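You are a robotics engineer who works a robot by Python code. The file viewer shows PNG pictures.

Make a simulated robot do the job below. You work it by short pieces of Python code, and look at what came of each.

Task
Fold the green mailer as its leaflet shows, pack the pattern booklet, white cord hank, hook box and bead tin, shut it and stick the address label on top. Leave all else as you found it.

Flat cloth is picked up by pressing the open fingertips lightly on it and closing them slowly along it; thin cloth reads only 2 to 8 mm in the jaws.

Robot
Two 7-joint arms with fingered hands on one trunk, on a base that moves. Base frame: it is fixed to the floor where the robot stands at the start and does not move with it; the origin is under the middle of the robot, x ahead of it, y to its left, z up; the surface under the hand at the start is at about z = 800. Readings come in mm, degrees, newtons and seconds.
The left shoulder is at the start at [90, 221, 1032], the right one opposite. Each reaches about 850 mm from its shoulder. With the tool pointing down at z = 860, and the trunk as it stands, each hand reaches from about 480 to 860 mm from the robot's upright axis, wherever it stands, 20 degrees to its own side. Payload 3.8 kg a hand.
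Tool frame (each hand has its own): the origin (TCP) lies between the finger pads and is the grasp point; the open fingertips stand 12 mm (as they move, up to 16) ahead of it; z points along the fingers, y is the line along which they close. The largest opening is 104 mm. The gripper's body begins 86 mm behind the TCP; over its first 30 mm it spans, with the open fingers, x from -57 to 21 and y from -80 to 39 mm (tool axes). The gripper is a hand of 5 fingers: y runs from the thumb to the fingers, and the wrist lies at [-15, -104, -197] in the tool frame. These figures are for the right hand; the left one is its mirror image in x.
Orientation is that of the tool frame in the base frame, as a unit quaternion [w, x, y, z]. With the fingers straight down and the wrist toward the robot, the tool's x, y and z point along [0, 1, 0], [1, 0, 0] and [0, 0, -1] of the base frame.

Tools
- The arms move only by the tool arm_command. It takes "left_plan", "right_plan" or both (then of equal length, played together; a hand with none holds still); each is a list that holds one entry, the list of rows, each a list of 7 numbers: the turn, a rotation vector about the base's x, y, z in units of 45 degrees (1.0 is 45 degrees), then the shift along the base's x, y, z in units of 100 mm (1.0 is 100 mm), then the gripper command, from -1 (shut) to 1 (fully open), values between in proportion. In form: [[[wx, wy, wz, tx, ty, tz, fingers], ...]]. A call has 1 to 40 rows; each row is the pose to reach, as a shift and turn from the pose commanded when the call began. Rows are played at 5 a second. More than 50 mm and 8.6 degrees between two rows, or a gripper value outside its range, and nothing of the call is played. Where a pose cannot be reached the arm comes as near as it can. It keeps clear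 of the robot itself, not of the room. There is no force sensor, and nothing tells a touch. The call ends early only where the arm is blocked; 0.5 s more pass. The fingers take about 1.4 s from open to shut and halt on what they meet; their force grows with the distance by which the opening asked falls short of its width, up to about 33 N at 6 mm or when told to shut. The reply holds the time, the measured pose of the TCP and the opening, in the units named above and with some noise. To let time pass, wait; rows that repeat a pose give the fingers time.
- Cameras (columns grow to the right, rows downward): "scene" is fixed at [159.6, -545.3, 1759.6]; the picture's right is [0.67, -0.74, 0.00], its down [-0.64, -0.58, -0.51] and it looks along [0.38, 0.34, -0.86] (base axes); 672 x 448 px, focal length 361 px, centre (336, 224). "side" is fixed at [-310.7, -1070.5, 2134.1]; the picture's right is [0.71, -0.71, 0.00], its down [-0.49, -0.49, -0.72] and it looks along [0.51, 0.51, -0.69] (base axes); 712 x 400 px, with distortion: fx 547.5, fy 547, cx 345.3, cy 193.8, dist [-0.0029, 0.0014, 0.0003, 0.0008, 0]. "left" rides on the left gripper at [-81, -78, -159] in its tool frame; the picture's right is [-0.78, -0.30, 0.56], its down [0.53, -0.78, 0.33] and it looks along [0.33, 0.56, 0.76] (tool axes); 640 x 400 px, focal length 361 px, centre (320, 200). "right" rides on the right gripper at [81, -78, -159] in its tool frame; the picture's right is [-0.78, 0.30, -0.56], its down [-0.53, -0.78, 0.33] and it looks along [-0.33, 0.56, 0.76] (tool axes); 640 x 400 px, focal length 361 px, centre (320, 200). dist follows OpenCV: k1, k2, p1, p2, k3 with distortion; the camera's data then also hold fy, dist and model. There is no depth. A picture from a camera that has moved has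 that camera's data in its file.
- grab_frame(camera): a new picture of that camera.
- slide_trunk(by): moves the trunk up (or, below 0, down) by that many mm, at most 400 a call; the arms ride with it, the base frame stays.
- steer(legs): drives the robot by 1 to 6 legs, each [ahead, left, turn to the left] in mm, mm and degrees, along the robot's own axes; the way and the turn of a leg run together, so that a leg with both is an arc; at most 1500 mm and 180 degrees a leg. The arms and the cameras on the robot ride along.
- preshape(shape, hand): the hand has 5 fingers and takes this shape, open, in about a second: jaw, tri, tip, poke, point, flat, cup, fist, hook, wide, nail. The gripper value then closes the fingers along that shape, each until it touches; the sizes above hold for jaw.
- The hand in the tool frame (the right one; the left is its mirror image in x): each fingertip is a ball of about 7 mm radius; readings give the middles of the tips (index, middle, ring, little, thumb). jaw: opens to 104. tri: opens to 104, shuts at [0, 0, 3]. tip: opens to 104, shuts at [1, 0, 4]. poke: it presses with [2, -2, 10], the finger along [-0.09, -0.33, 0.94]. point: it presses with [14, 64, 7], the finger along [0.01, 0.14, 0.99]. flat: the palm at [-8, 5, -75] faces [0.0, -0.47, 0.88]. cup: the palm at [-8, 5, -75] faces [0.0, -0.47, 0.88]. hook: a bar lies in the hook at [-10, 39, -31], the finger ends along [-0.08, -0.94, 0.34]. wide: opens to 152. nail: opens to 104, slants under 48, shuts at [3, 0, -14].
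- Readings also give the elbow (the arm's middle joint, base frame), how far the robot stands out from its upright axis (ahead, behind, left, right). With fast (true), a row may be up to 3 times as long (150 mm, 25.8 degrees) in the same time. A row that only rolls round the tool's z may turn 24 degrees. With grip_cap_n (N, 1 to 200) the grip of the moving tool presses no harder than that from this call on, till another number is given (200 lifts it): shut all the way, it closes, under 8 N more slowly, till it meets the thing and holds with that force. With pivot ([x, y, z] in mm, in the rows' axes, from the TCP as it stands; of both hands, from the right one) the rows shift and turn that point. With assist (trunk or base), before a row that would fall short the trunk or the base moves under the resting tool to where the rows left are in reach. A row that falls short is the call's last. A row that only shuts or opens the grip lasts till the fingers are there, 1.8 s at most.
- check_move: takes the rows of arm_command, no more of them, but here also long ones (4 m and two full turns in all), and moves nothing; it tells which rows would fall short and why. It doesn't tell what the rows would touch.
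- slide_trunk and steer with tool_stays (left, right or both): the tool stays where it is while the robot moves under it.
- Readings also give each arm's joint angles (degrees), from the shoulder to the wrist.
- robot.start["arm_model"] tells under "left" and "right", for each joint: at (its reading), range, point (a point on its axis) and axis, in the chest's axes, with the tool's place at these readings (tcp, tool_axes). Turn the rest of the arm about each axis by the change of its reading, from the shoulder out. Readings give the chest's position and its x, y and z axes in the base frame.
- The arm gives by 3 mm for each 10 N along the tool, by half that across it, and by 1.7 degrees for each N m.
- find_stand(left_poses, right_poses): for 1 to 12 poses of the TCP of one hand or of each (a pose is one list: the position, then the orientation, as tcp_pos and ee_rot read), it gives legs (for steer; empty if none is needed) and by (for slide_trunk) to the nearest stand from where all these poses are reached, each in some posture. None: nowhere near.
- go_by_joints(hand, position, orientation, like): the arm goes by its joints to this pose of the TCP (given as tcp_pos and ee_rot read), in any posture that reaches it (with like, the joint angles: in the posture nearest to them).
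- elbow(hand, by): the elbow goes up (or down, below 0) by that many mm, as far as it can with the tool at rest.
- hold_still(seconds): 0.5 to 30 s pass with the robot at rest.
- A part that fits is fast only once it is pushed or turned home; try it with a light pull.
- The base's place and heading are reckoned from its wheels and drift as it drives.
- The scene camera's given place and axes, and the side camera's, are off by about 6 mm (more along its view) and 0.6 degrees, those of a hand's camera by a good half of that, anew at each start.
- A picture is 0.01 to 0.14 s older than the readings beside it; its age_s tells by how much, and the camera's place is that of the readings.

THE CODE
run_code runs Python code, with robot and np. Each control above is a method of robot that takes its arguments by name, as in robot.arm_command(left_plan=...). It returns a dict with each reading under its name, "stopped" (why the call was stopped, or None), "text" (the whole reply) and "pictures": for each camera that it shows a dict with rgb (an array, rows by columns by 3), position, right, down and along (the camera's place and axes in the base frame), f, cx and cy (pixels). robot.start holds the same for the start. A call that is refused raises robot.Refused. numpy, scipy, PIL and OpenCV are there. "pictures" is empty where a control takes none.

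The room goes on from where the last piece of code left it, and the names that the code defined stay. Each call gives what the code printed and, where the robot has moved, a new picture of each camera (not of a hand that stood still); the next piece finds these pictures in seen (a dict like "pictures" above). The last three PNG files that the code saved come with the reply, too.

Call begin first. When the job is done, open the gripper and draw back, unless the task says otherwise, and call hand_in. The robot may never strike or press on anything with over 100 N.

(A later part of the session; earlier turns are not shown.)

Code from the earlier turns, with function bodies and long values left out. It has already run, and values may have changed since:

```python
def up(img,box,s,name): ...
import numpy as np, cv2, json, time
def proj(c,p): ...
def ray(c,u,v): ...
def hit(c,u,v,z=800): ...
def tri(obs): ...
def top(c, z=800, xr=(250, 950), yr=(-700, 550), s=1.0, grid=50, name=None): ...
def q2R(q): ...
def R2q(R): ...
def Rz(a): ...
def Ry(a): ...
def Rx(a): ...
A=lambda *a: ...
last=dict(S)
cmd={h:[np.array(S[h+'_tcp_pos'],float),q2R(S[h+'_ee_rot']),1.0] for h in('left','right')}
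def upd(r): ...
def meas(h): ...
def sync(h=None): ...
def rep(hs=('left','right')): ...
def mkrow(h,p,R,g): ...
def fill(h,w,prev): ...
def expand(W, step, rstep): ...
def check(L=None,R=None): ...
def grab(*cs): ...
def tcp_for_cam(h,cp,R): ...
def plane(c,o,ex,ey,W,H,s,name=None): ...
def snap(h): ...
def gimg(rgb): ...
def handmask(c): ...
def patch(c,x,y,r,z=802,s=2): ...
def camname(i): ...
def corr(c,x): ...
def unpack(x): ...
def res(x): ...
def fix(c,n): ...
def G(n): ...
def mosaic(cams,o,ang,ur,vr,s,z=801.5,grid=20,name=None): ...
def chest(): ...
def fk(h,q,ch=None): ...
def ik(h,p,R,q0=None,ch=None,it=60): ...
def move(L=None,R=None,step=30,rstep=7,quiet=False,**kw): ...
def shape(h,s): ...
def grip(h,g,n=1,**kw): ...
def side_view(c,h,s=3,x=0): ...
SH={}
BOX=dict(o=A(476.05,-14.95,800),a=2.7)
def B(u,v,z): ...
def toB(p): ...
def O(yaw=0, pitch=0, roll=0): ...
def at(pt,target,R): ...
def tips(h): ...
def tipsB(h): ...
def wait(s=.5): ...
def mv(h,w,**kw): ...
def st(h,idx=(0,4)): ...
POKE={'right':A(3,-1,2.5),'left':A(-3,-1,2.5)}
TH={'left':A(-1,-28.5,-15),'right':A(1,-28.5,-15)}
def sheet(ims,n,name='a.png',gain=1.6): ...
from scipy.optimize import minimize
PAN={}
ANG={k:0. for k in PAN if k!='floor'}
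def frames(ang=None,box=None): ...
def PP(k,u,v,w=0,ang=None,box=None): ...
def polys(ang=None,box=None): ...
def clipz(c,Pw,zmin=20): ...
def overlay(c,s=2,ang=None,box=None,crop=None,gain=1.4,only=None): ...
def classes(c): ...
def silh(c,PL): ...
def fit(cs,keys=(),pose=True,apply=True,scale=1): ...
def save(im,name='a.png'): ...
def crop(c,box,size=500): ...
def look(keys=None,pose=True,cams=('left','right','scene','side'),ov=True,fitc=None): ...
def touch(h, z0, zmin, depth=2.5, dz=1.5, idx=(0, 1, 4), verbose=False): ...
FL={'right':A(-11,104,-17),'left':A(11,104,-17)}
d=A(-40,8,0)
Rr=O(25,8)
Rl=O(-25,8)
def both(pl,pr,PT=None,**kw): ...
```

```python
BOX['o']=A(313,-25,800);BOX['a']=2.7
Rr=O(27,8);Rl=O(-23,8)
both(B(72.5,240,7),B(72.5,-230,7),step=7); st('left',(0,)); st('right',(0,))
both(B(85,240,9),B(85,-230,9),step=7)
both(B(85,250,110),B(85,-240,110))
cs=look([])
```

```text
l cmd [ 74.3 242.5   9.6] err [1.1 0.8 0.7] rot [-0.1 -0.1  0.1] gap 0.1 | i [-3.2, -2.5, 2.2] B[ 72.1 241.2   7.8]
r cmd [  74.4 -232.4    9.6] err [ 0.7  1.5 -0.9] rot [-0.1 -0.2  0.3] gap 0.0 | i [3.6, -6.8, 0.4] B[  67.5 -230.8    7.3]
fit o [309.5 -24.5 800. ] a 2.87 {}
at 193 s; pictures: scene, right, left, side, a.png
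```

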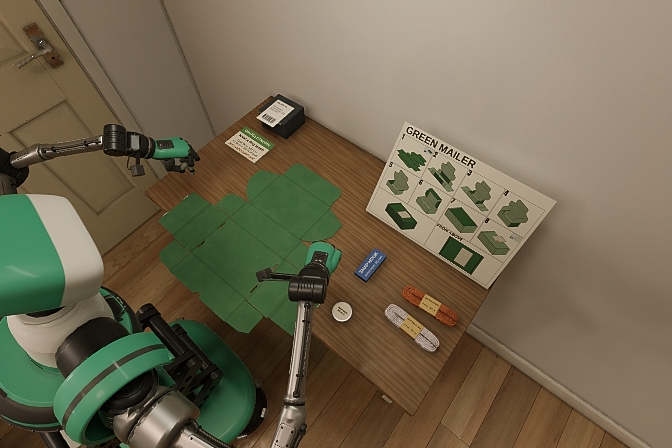

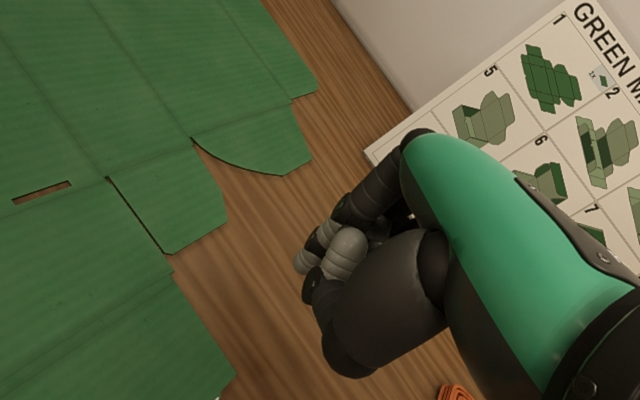

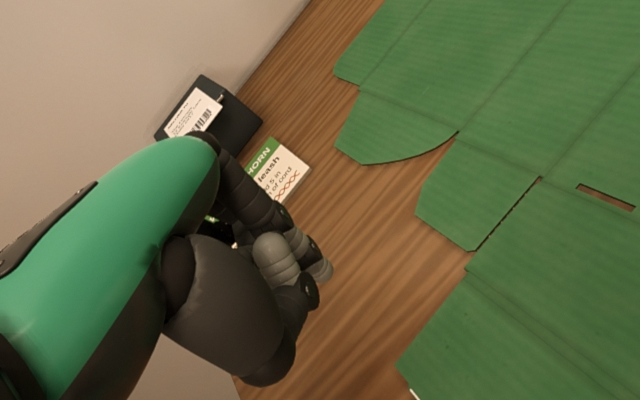

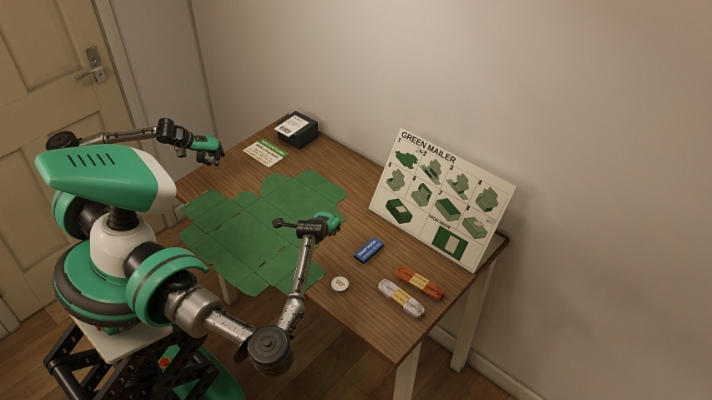

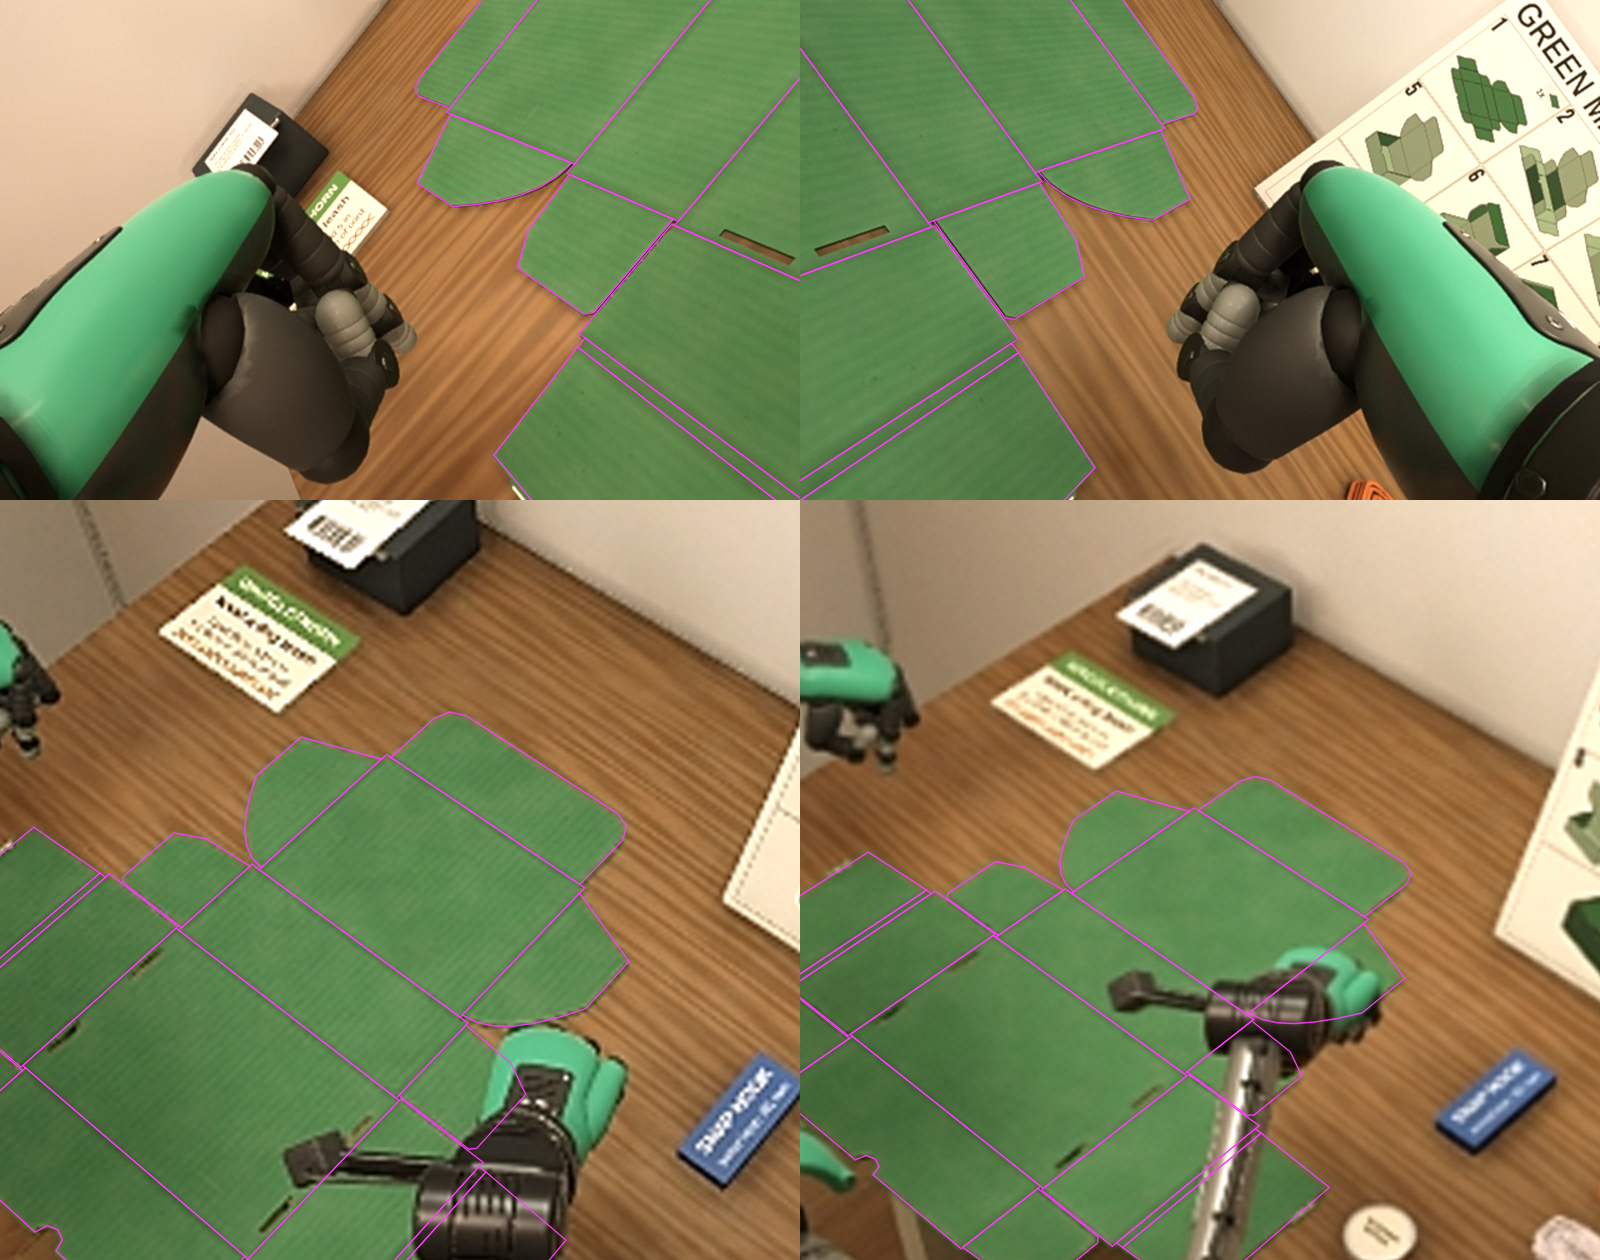

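```python
r=upd(robot.steer(legs=[[-160,0,0]])); print(r['text'].split('clock')[0],last['robot x, y, heading']); sync()
shape('left','jaw'); shape('right','nail')
move(L=(None,None,.4),R=(None,None,-.2),quiet=True)
Rl=O(-80); Rr=O(15,25)
move(L=(B(-10,150,130),O(-60)),R=(B(-60,-150,130),O(40)))
cs={n:G(n) for n in('left','right','scene','side')}
fit([cs['scene'],cs['side']],apply=False); fit([cs['left'],cs['right']],keys=['F'])
def Fpath(a,r=66,v=-60,off=9):
    return PP('F',-76.5-r,v,-off,ang={'F':a})
def Fpose(a,r=66,v=-60,off=9):
    R=O(10,25-25*min(1,max(0,a)/70)); return (at(TH['right'],Fpath(a,r,v,off),R),R)
check(R=[Fpose(30,r=110),Fpose(0,r=100,off=14),Fpose(0),Fpose(45),Fpose(90),Fpose(150)])
check(L=[(B(35,65,50),Rl),(B(35,65,10),Rl)])
```

```text
[-288.9, 1.8, -0.2]
left p [293.2 122.3 932.1] err [ 1.2 -2.5  2.1] rerr [-0.2 -0.1 -0.2] gap 71.7 jaw J [90, 46, -56, 96, 89, -77, -11] elb [16, 414, 1000]
right p [ 258.6 -176.   928.4] err [ 1.5  1.3 -1.6] rerr [-0.   0.3 -0.3] gap 41.0 nail J [89, 61, -57, 110, 86, -73, 4] elb [-44, -462, 1014]
fit o [308.5 -24.  800. ] a 2.7 {}
fit o [307. -25. 800.] a 2.7 {'F': np.float64(3.5)}
right hand would fall short: row 1, 2 (row 1: joint 4 at its end (1 is at the shoulder); short by 10.0 mm and 2.0 degrees; another posture of the arm reaches the last pose; with assist the robot looks for a place from which the rows are in reach)
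right fingertips at the last pose, as now bent (base frame): [[342.0, -75.0, 840.0], [313.0, -90.0, 874.0], [313.0, -108.0, 882.0], [315.0, -120.0, 888.0], [286.0, -87.0, 842.0]]
every row is in reach
left fingertips at the last pose, as now bent (base frame): [[343.0, -3.0, 807.0], [360.0, 1.0, 807.0], [375.0, 4.0, 811.0], [391.0, 6.0, 825.0], [329.0, 84.0, 808.0]]
at 200 s; pictures: scene, right, left, side
```

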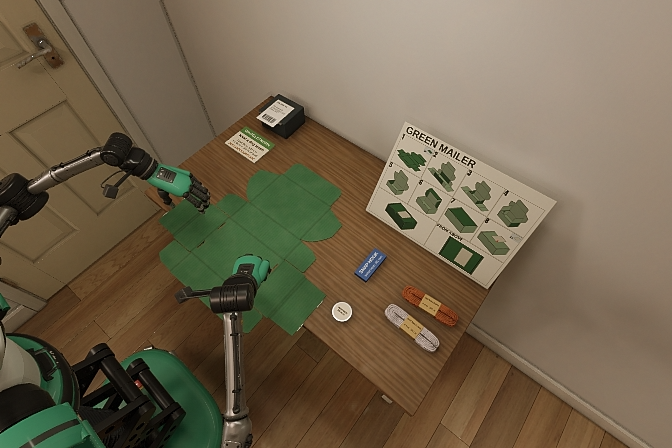

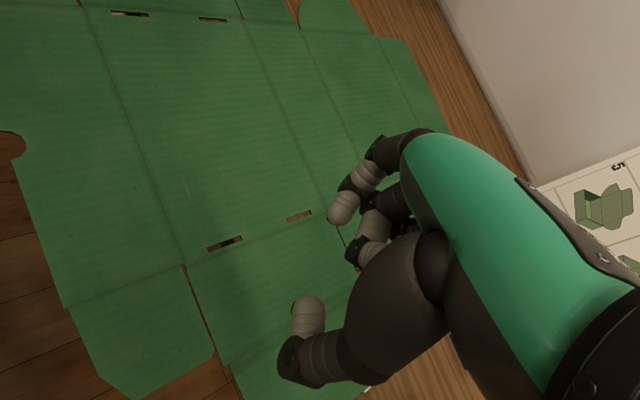

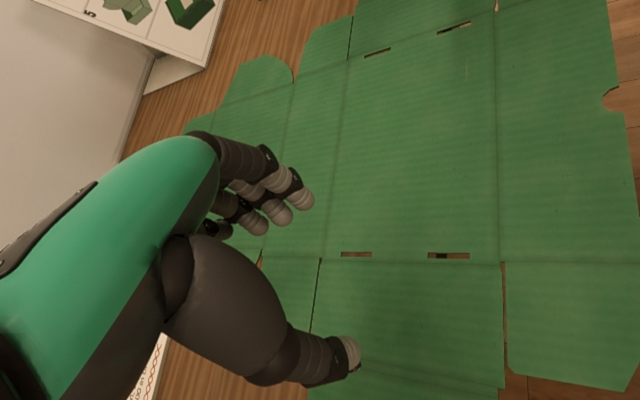

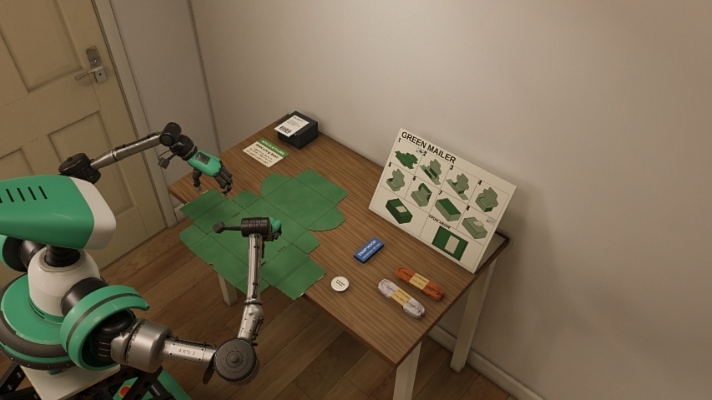

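```python
ANG['F']=0; BOX['o']=A(308.3,-24.5,800); BOX['a']=2.7
r=upd(robot.slide_trunk(by=50)); print(r['text'].split('clock')[0],last['chest position']); sync()
check(R=[Fpose(30,r=105),Fpose(0,r=95,off=13),Fpose(0),Fpose(45),Fpose(90),Fpose(150)])
mv('left',[(B(35,62,60),Rl),(B(35,62,18),Rl)],quiet=True); touch('left',13,5,depth=3.5)
Rr=O(10,25)
mv('right',[(at(TH['right'],B(-175,-60,70),Rr),Rr),Fpose(0,r=95,off=12)],quiet=True); st('right')
mv('right',Fpose(0,r=68,off=12),step=8,quiet=True); st('right')
cs=look()
```

```text
[-262.2, 1.7, 1111.6]
every row is in reach
right fingertips at the last pose, as now bent (base frame): [[343.0, -74.0, 842.0], [314.0, -90.0, 876.0], [315.0, -107.0, 884.0], [316.0, -119.0, 890.0], [287.0, -86.0, 844.0]]
l cmd [35.  62.   8.5] err [1.1 1.1 5.6] rot [-0.5 -0.7 -0. ] gap 71.7 | i [-5.6, 43.9, 4.0] B[38.4 18.8 10.5] | m [11.3, 43.4, 4.2] B[54.9 22.3 10.5] | t [0.2, -44.7, 3.3] B[ 28.5 107.1  10.3]
r cmd [-139.6  -55.4  -12.5] err [-1.5 -0.4  1.6] rot [ 0.1 -0.1  0.2] gap 41.0 | i [0.6, 28.3, -13.4] B[-121.7  -51.7   13.3] | t [0.9, -28.5, -14.4] B[-172.8  -60.6  -10. ]
r cmd [-112.6  -55.4  -12.5] err [ 0.1 -1.2  3.9] rot [ 0.1 -0.1  0.2] gap 41.0 | i [0.6, 28.3, -13.4] B[-93.1 -52.5  15.6] | t [0.9, -28.5, -14.4] B[-144.2  -61.3   -7.7]
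at 210 s; pictures: scene, right, left, side, a.png
```

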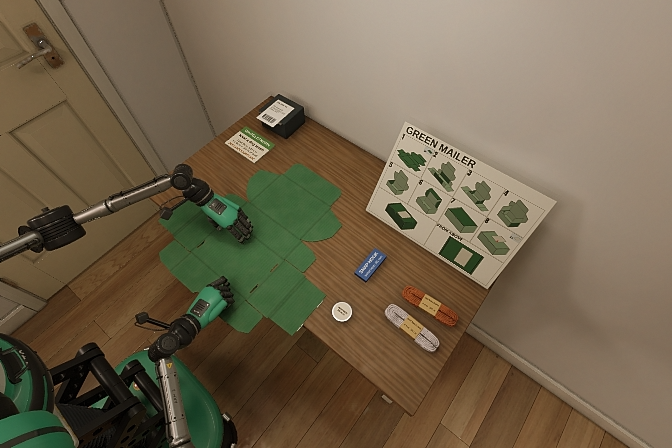

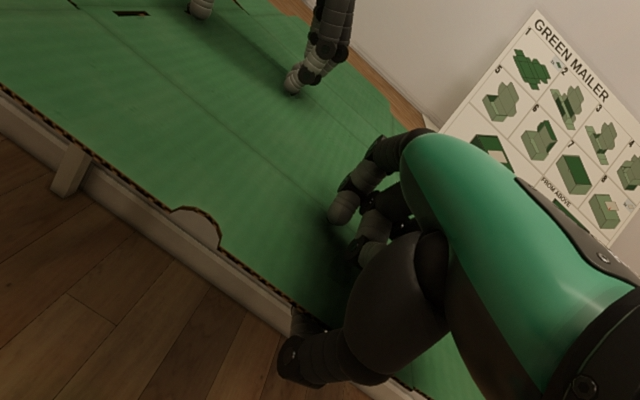

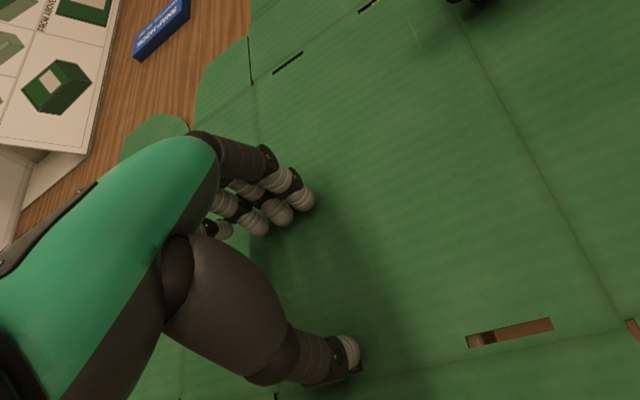

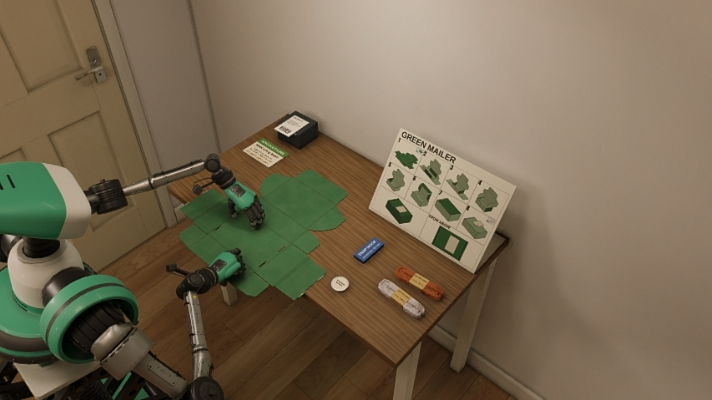

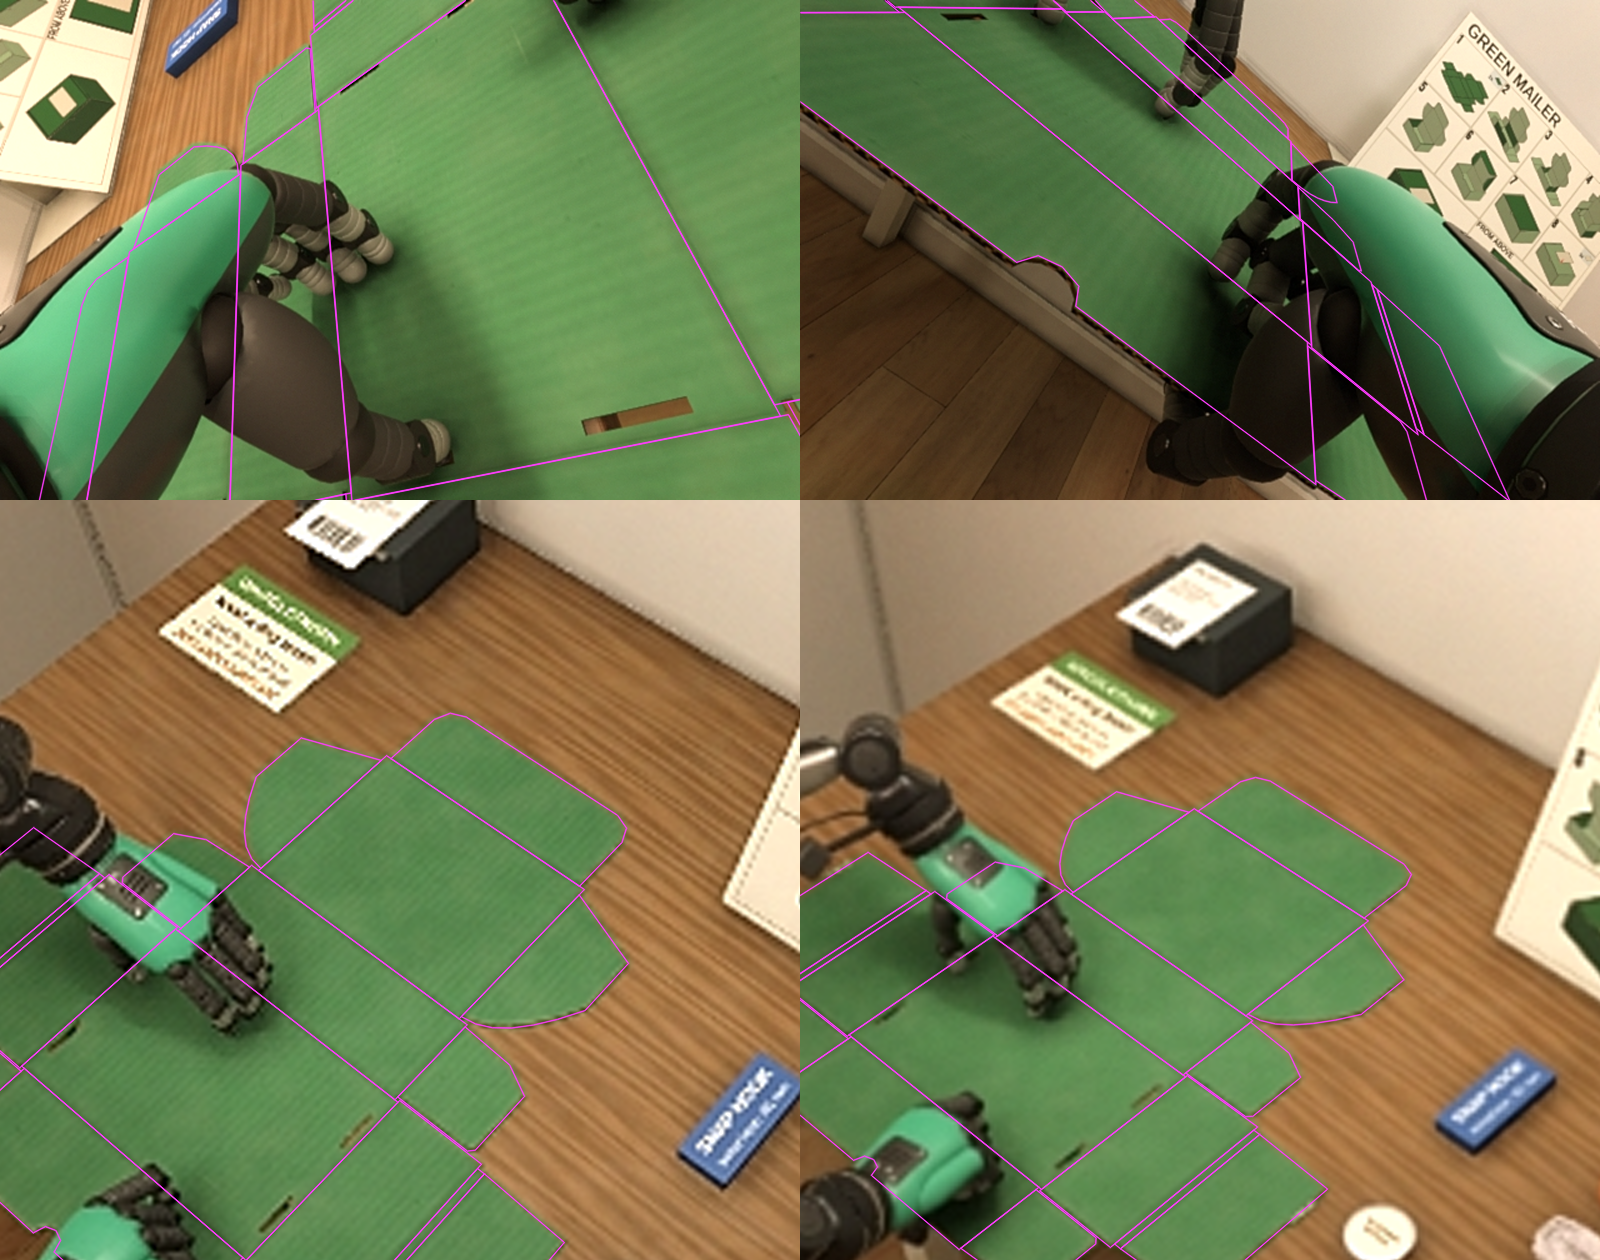

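```python
CR={'scene':(150,130,370,340),'side':(165,115,385,325)}
def look(keys=None,pose=True,cams=('left','right','scene','side'),ov=True,scale=1):
    cs={n:G(n) for n in ('left','right','scene','side')}
    if keys is not None: fit([cs[n] for n in cams],keys,pose,scale=scale)
    show(cs,ov); return cs
def show(cs,ov=True):
    only=None if ov is True else (ov or [])
    hs=[overlay(cs[n],1.25,only=only) for n in('left','right')]
    sc=[overlay(cs[n],800/220,crop=CR[n],only=only) for n in('scene','side')]
    sc=[cv2.resize(i,(800,764)) for i in sc]
    save(np.vstack([np.hstack(hs),np.hstack(sc)]))
mv('left',(cmd['left'][0]+[0,0,1.5],),quiet=True)
mv('right',[Fpose(a) for a in range(5,51,5)],quiet=True); st('right')
mv('right',[Fpose(a) for a in range(55,101,5)],quiet=True); st('right'); st('left')
ANG['F']=100; cs=look(['F'])
mv('right',[Fpose(a) for a in range(95,29,-8)],quiet=True); st('right')
ANG['F']=65; cs=look(['F'],scale=2)
```

```text
r cmd [-96.  -55.8  34.4] err [-2.3 -2.7  0.7] rot [ 0.1 -0.4  0.5] gap 41.7 | i [0.6, 28.3, -13.4] B[-72.5 -53.1  52.1] | t [0.9, -28.5, -14.4] B[-128.1  -63.    45.6]
r cmd [-45.7 -56.   52.6] err [-1.7 -1.4  1.7] rot [-0.1 -0.1  0.2] gap 41.5 | i [0.6, 28.3, -13.4] B[-19.6 -51.8  67.7] | t [2.4, -29.2, -15.0] B[-76.5 -60.2  69.3]
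l cmd [35. 62. 10.] err [2.7 0.5 6.9] rot [-0.6 -0.8  0.3] gap 68.8 | i [-5.4, 41.3, 3.6] B[40.  20.9 13.8] | t [1.2, -40.7, 3.3] B[ 31.5 102.7  13.1]
fit o [319.3 -42.5 800. ] a 7.2 {'F': np.float64(88.5)}
r cmd [-106.7  -55.6   19.6] err [-0.1  0.6  2. ] rot [-0.2  0.  -0.2] gap 41.2 | i [0.6, 28.3, -13.4] B[-83.  -50.1  41.4] | t [0.6, -29.2, -15.7] B[-138.6  -59.8   29.8]
fit o [325.3 -49.5 800. ] a 17.87 {'F': np.float64(47.0)}
at 218 s; pictures: scene, right, side, a.png
```

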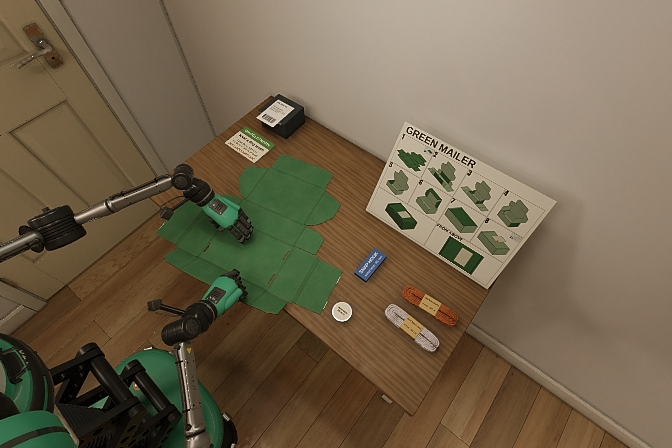

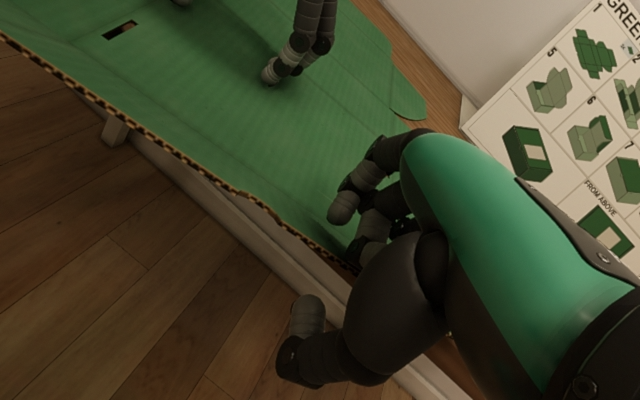

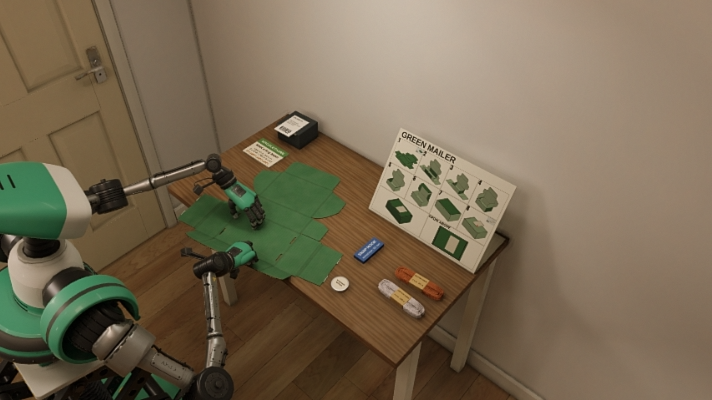

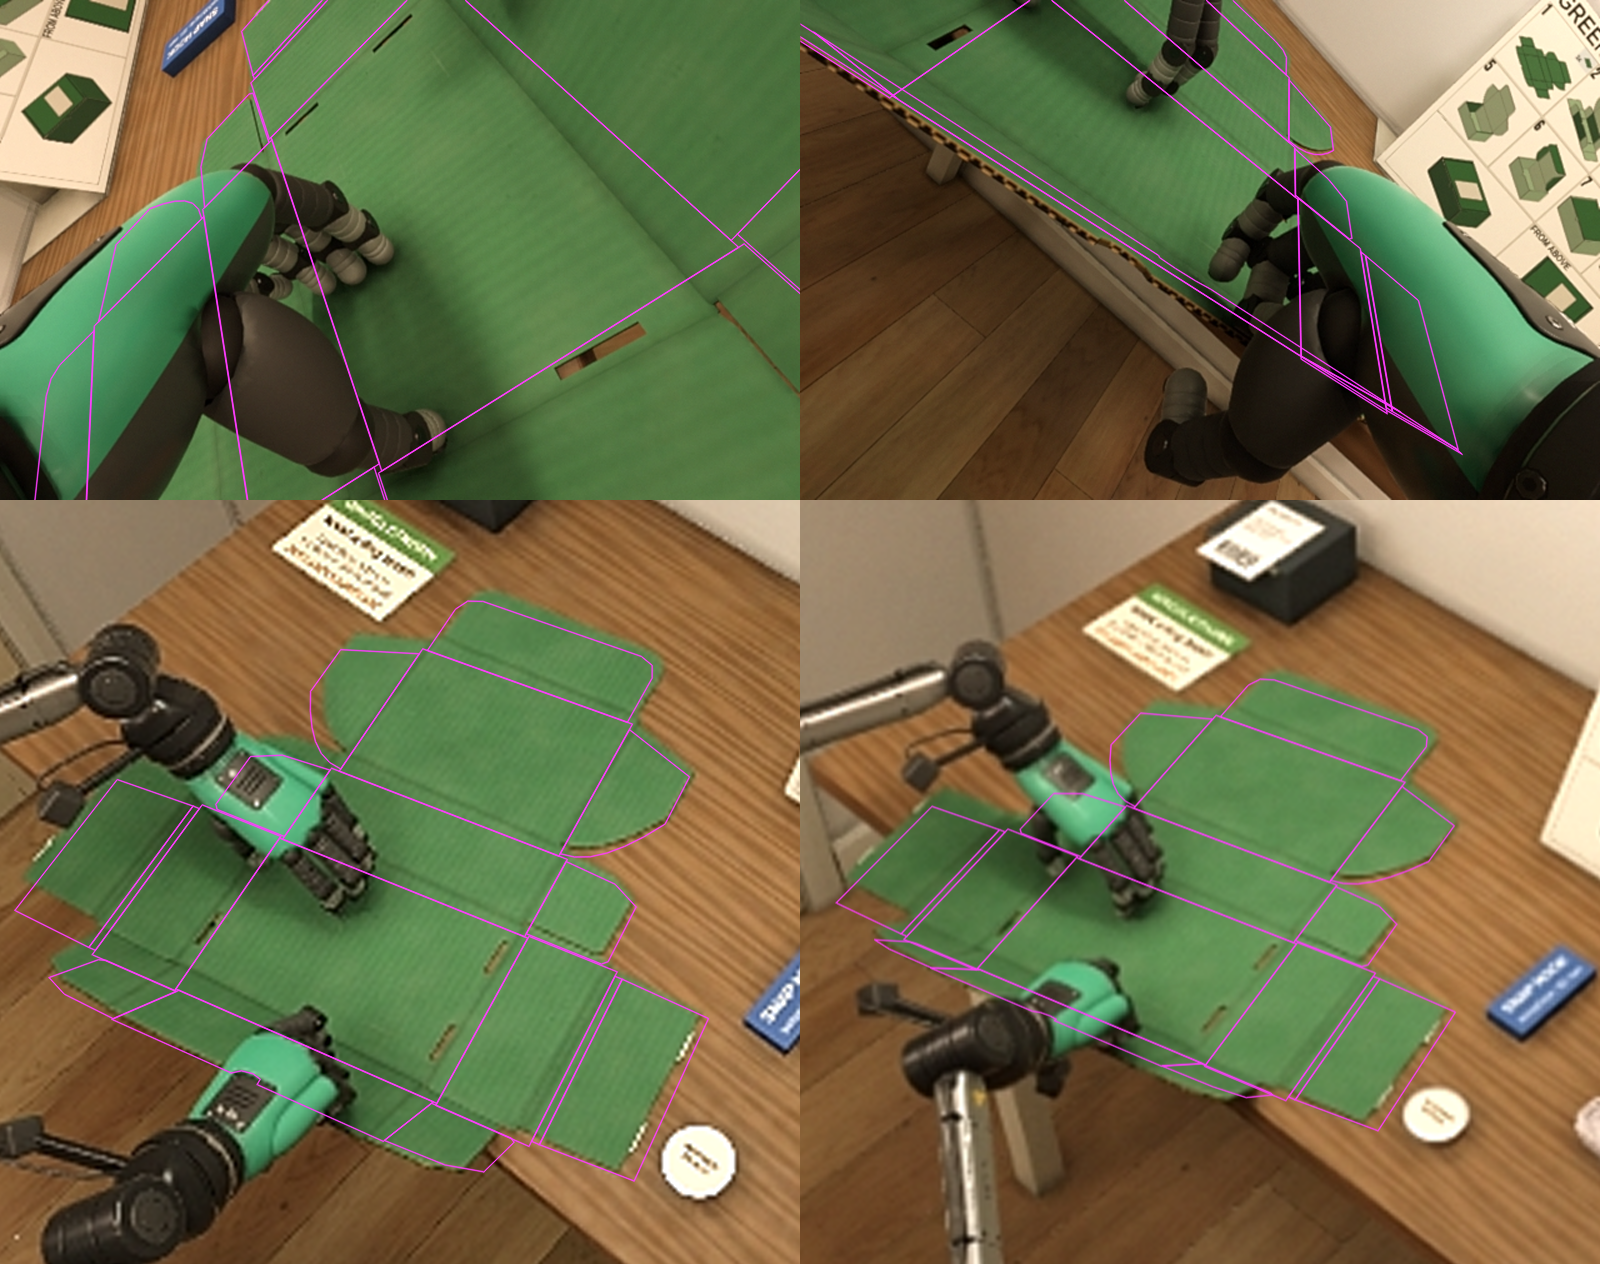

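```python
st('left')
def fit(cs,keys=(),pose=True,apply=True,scale=1,verbose=True):
    keys=list(keys); data=[]
    for c in cs:
        g,w=classes(c); data.append((c,(w.astype(np.float32)-g.astype(np.float32))*(1 if 'hand' in c else 3)))
    def mk(x):
        box=dict(BOX)
        if pose: box['o']=BOX['o']+[x[0],x[1],0]; box['a']=BOX['a']+x[2]/3; x=x[3:]
        return {k:ANG[k]+x[i] for i,k in enumerate(keys)},box
    def cost(x):
        PL=polys(*mk(x)); return sum(float(cv2.multiply(silh(c,PL),W,dtype=cv2.CV_32F).sum())/255 for c,W in data)
    n=len(keys)+3*pose; x=np.zeros(n)
    for s in (8*scale,2.5):
        sim=np.vstack([x]+[x+s*np.eye(n)[i] for i in range(n)])
        x=minimize(cost,x,method='Nelder-Mead',options=dict(initial_simplex=sim,xatol=.3,fatol=5,maxfev=60*n)).x
    ang,box=mk(x)
    if apply: ANG.update({k:float(v) for k,v in ang.items()}); BOX.update(box)
    if verbose: print('fit o',box['o'].round(1),'a',round(box['a'],2),{k:round(float(v),1) for k,v in ang.items()})
t=time.time()
fit([cs['scene'],cs['side']],['F']); fit(list(cs.values()),['F']); print(time.time()-t)
show(cs)
```

```text
l cmd [41.5 79.7 10. ] err [0.4 0.  3.8] rot [-0.3 -0.6  0.1] gap 70.2 | i [-5.8, 43.4, 4.5] B[32.4 36.9  9.6] | t [-0.3, -39.9, 3.0] B[ 45.  119.5  10.5]
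fit o [336. -35. 800.] a 15.29 {'F': 35.0}
fit o [334.7 -36.3 800. ] a 15.38 {'F': 35.7}
4.821899890899658
at 218 s; pictures: a.png
```

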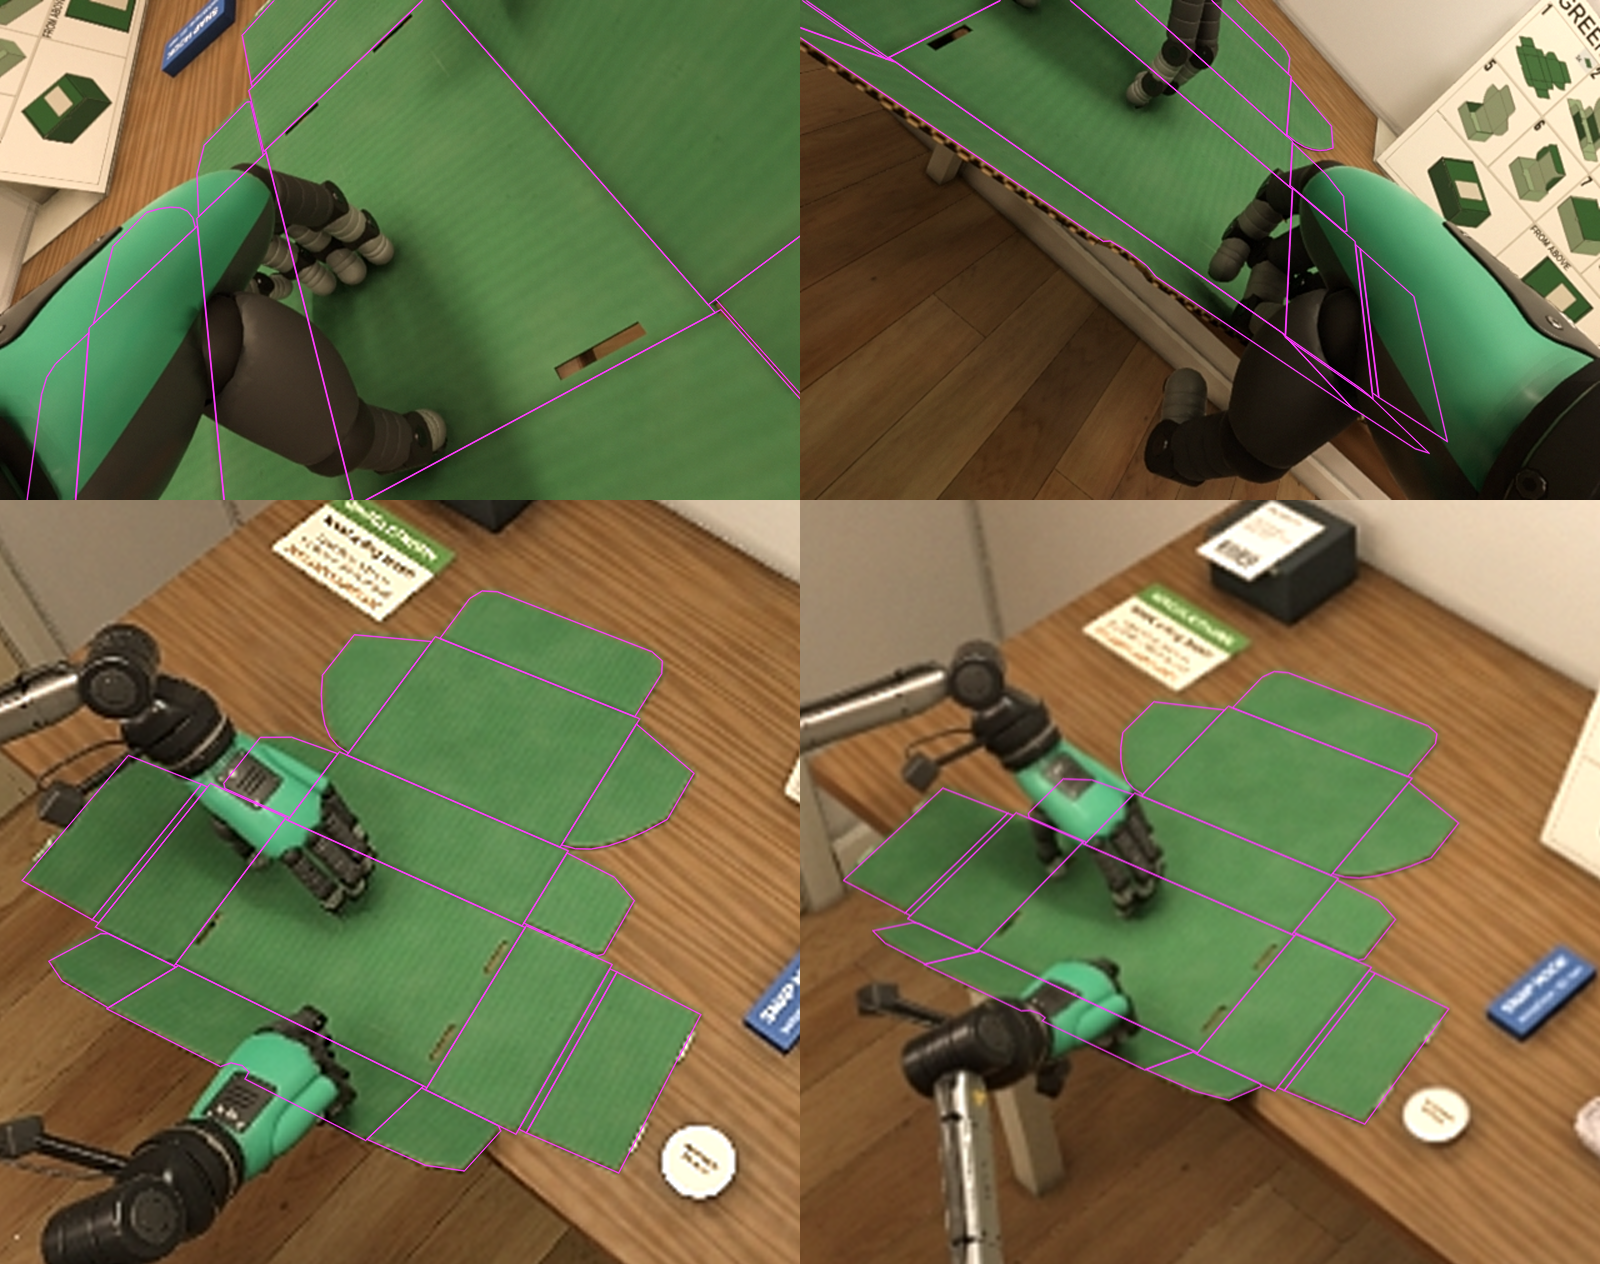

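```python
def two_link(a,b,l1,l2,out):
    d=b-a; L=np.linalg.norm(d); e=d/L; L=min(L,l1+l2-1e-3)
    x=(l1*l1-l2*l2+L*L)/(2*L); h=np.sqrt(max(0,l1*l1-x*x)); n=out-e*(out@e); n/=np.linalg.norm(n)
    return a+e*x+n*h
def chain(pts,r,lab,out,ds=6):
    for a,b in zip(pts[:-1],pts[1:]):
        n=max(1,int(np.linalg.norm(b-a)/ds))
        for t in np.linspace(0,1,n+1): out.append((*(a+(b-a)*t),r,lab))
LAB=['index','middle','ring','little','thumb','palm','wrist','cam','arm']
def hand_local(h,tp=None,shp=None):
    tp=np.array(tp if tp is not None else last[h+'_fingertips'],float).copy(); shp=shp or last[h+'_shape']
    if h=='left': tp[:,0]*=-1
    out=[]
    for i,(x,y,z) in enumerate([(8,28,-84),(-10,31,-82),(-27,28,-84),(-43,24,-87)]):
        m=A(x,y,z); t=tp[i]; d=np.linalg.norm(t-m)
        if d<62:   # curled
            pip=A(x,y+3,z+(52 if i<3 else 42)); dip=A(t[0],t[1]+8,t[2]+16); chain([m,pip,dip,t],7.5,i,out)
        elif shp=='nail' and i==0 and t[2]<-8:
            dip=t+[0,17,-4.5]; chain([m,two_link(m,dip,49,27,A(0,1,0)),dip,t],7.5,i,out)
        else:
            l1,l2=[(48,44),(51,46),(49,45),(40,38)][i]; chain([m,two_link(m,t,l1,l2,A(0,1,-.5)),t],7.5,i,out)
    t=tp[4]; c=A(3,-30,-98)
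    if shp=='nail' and t[2]<-8: ip=t+[0,-22.5,-6]; mc=two_link(c,ip,47,34,A(0,-1,0))
    elif shp=='poke': ip=A(6,-23,-25); mc=A(4,-46,-52)
    elif shp in('fist','point'): ip=t+[-3,-22,-4]; mc=A(10,-25,-50)
    else: mc=two_link(c,t,47,55,A(0,-1,0)); ip=(mc+t)/2
    chain([c,(c+mc)/2],16,4,out); chain([(c+mc)/2,mc],12,4,out); chain([mc,ip,t],8,4,out)
    for x in(6,-17,-41): chain([A(x,22,-86),A(x,-15,-103),A(x*.7-5,-50,-120)],15,5,out,10)
    chain([A(-15,-70,-152),A(-15,-80,-165)],39,6,out,10); chain([A(-15,-104,-197),A(-15,-104,-198)],56,6,out)
    chain([A(84,-84,-167),A(84,-84,-168)],22,7,out); chain([A(84,-84,-167),A(20,-84,-170)],9,7,out,10)
    o=np.array(out)
    if h=='left': o[:,0]*=-1
    return o
def spheres(h,p=None,R=None,tp=None,shp=None,arm=False):
    if p is None: p,R=meas(h)
    o=hand_local(h,tp,shp).copy(); o[:,:3]=p+R.apply(o[:,:3])
    if arm:
        q,e,er,pts=ik(h,p,R,it=40); ex=[]; chain([pts[5],pts[3]],36,8,ex,25); chain([pts[3],pts[3]+1],65,8,ex); o=np.vstack([o,ex])
    return o
def d_poly(P2,poly):
    poly=np.array(poly,float); a=poly; b=np.roll(poly,-1,0); d=b-a
    t=np.clip(((P2[:,None]-a)*d).sum(-1)/(d*d).sum(-1),0,1); dist=np.linalg.norm(P2[:,None]-(a+t[...,None]*d),axis=-1).min(1)
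    x,y=P2[:,0:1],P2[:,1:2]
    cross=((a[:,1]>y)!=(b[:,1]>y))&(x<(d[:,0]*(y-a[:,1])/(d[:,1]+1e-12)+a[:,0]))
    return np.where(cross.sum(1)%2==1,0,dist)
def clear(Sp,ang=None,lim=8,others=(),skip=()):
    T=frames(ang); res=[]
    for k in PAN:
        if k in skip: continue
        Lc=(Sp[:,:3]-T[k][1])@T[k][0]; d=np.hypot(d_poly(Lc[:,:2],PAN[k][3]),Lc[:,2])-Sp[:,3]-.8
        for lab in np.unique(Sp[d<lim,4]):
            m=Sp[:,4]==lab; i=np.argmin(np.where(m,d,1e9)); res.append(f"{LAB[int(lab)]}-{k}{'+' if Lc[i,2]>0 else '-'}:{d[i]:.0f}")
    ut=(Sp[:,:2]-[278.2,-24.3])@A(np.cos(.047),np.sin(.047))
    d=np.hypot(np.maximum(0,-ut),np.maximum(0,Sp[:,2]-800)+np.maximum(0,690-Sp[:,2]))-Sp[:,3]
    if d.min()<lim: res.append(f"{LAB[int(Sp[d.argmin(),4])]}-table:{d.min():.0f}")
    for Q in others:
        D=np.linalg.norm(Sp[:,None,:3]-Q[None,:,:3],axis=-1)-Sp[:,3:4]-Q[None,:,3]
        i,j=np.unravel_index(D.argmin(),D.shape)
        if D.min()<40: res.append(f"{LAB[int(Sp[i,4])]}-OTHER {LAB[int(Q[j,4])]}:{D.min():.0f}")
    return ' '.join(res)
def mirror(tp): return (np.array(tp)*[-1,1,1]).tolist()
def TP(h,s,g): return SH[s,g] if h=='right' else mirror(SH[s,g])
def draw_hand(im,c,Sp,s=1,col=(255,255,0)):
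    for q in Sp[::2]:
        z=(q[:3]-c['position'])@c['along']
        if z>30: cv2.circle(im,tuple(np.round(proj(c,q[:3])*s).astype(int).tolist()),int(q[3]*c['f']/z*s),col,1)
    return im
im=overlay(cs['scene'],4,only=[]); draw_hand(im,cs['scene'],spheres('left',arm=True),4); draw_hand(im,cs['scene'],spheres('right',arm=True),4)
save(im[500:1700,200:1300])
Rl=O(-90); pl=B(3,35,14); SL=spheres('left',pl,Rl)
def Fp(a,v=-45,r=62,yaw=10):
    R=O(yaw,19)
    if a<90: e=toB(PP('F',-155.3,v,ang={'F':a})); t=B(e[0]-9,v,e[2]-17)
    else: t=PP('F',-76.5-r,v,-9,ang={'F':a})
    return (at(POKE['right'],t,R),R)
for a in (35,60,90,110,125,135):
    p,R=Fp(a); print(a,ik('right',p,R)[1:3],clear(spheres('right',p,R,TP('right','poke',1),'poke'),{'F':a},others=[SL]),'||',clear(SL,{'F':a},skip=['floor']))
```

```text
35 (np.float64(0.012127913873488428), np.float64(0.0019899804281525105)) index-F-:-2 || index-table:2
60 (np.float64(0.006490185633935878), np.float64(0.0011723523149196734)) index-F-:-2 || index-table:2
90 (np.float64(0.001507100810056876), np.float64(0.00028064377658509616)) index-F-:-2 || index-table:2
110 (np.float64(0.0006079154254428293), np.float64(0.00011408188089333433)) index-F-:1 || index-table:2
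125 (np.float64(0.0003031015967217164), np.float64(6.222685808641368e-05)) index-F-:1 || index-table:2
135 (np.float64(0.0001941997242497861), np.float64(4.561497066218916e-05)) index-F-:1 index-OTHER index:34 || index-table:2
at 218 s; pictures: a.png
```

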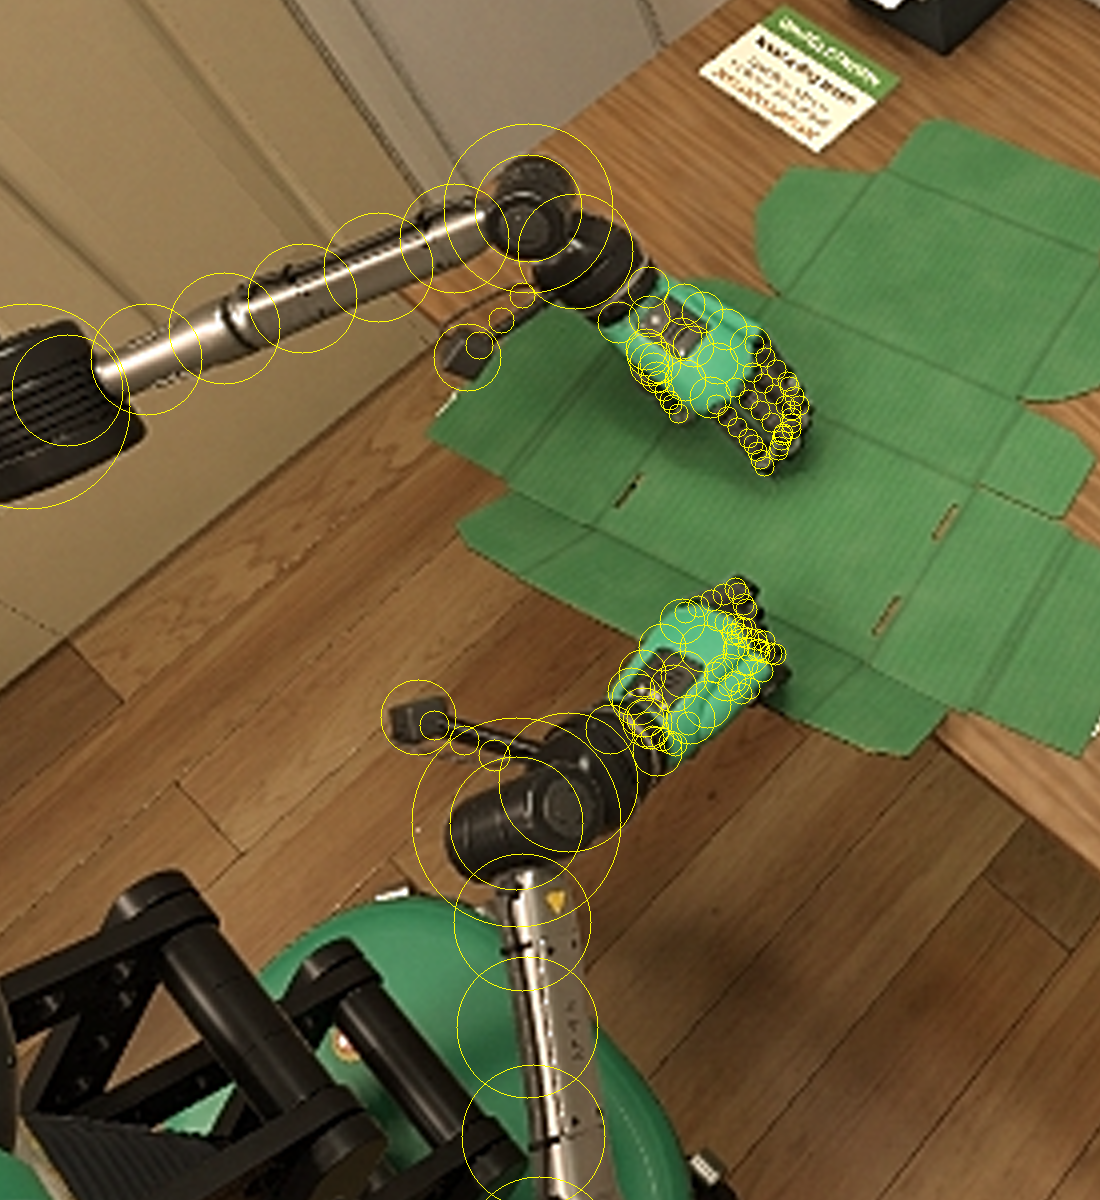

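```python
def clear(Sp,ang=None,lim=8,others=(),skip=(),box=None):
    T=frames(ang,box); res=[]
    for k in PAN:
        if k in skip: continue
        Lc=(Sp[:,:3]-T[k][1])@T[k][0]; d=np.hypot(d_poly(Lc[:,:2],PAN[k][3]),Lc[:,2])-Sp[:,3]-.8
        for lab in np.unique(Sp[d<lim,4]):
            m=Sp[:,4]==lab; i=np.argmin(np.where(m,d,1e9)); res.append(f"{LAB[int(lab)]}-{k}{'+' if Lc[i,2]>0 else '-'}:{d[i]:.0f}")
    ut=(Sp[:,:2]-[278.2,-24.3])@A(np.cos(.047),np.sin(.047))
    d=np.hypot(np.maximum(0,-ut),np.maximum(0,Sp[:,2]-800)+np.maximum(0,690-Sp[:,2]))-Sp[:,3]
    if d.min()<lim: res.append(f"{LAB[int(Sp[d.argmin(),4])]}-table:{d.min():.0f}")
    for Q in others:
        D=np.linalg.norm(Sp[:,None,:3]-Q[None,:,:3],axis=-1)-Sp[:,3:4]-Q[None,:,3]
        i,j=np.unravel_index(D.argmin(),D.shape)
        if D.min()<40: res.append(f"{LAB[int(Sp[i,4])]}-OTHER {LAB[int(Q[j,4])]}:{D.min():.0f}")
    return ' '.join(res)
def tilt(phi):
    b=dict(BOX); b['ry']=phi; h=A(76.5,0,0); b['o']=BOX['o']+Rz(BOX['a']).apply(h-Ry(phi).apply(h)); return b
def reach(h,p,R,dx=0,dy=0,dz=0):
    cp,cR=chest(); q,e,er,pts=ik(h,p,R,[100,55,-62,100,95,-80,0],(cp+[dx,dy,dz],cR),it=80)
    return ('ok' if e<1 and er<.5 else f'NO{e:.0f}')+str(np.round(q).astype(int).tolist())
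def lift(phi,v=-40):
    f=35+14*min(1,phi/28); R=O(5,max(-10,10-phi*.4))
    return (at(TH['right'],PP('F',-76.5-66,v,-9,ang={'F':f},box=tilt(phi)),R),R),{'F':f,'K':phi}
Rl=O(-90,0,0); Rl=Rz(BOX['a'])*Ry(15)*Rz(-BOX['a'])*O(-90); pl=B(108,25,14); SL=spheres('left',pl,Rl)
for dx in (60,90): print(reach('left',pl,Rl,dx))
for phi in (0,15,30,45,55,62):
    (p,R),a=lift(phi); print(phi,reach('right',p,R,70),clear(spheres('right',p,R),a,others=[SL],box=tilt(phi)),'||',clear(SL,a,skip=['K'],box=tilt(phi),lim=20))
```

```text
NO32[86, 11, -74, 37, 109, -71, -52]
ok[86, 6, -67, 28, 103, -76, -56]
0 ok[69, 61, -79, 134, 27, -61, 62] thumb-F-:0 || index-floor+:18 ring-lid+:14 little-lid+:8 ring-table:-1
15 ok[82, 57, -77, 129, 47, -68, 55] thumb-F-:0 || index-floor+:18 ring-lid+:14 little-lid+:8 ring-table:-1
30 ok[92, 49, -77, 117, 62, -74, 48] thumb-F-:1 || index-floor+:18 ring-lid+:14 little-lid+:8 ring-table:-1
45 ok[100, 40, -78, 101, 72, -79, 41] thumb-F-:1 || index-floor+:18 ring-lid+:14 little-lid+:8 ring-table:-1
55 ok[102, 33, -79, 90, 75, -80, 36] thumb-F-:1 || index-floor+:18 ring-lid+:14 little-lid+:8 ring-table:-1
62 ok[103, 29, -78, 82, 76, -80, 32] thumb-F-:1 || index-floor+:18 cam-F+:16 ring-lid+:14 little-lid+:8 cam-eFL+:17 ring-table:-1
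at 218 s; pictures: none, as the robot has not moved
```

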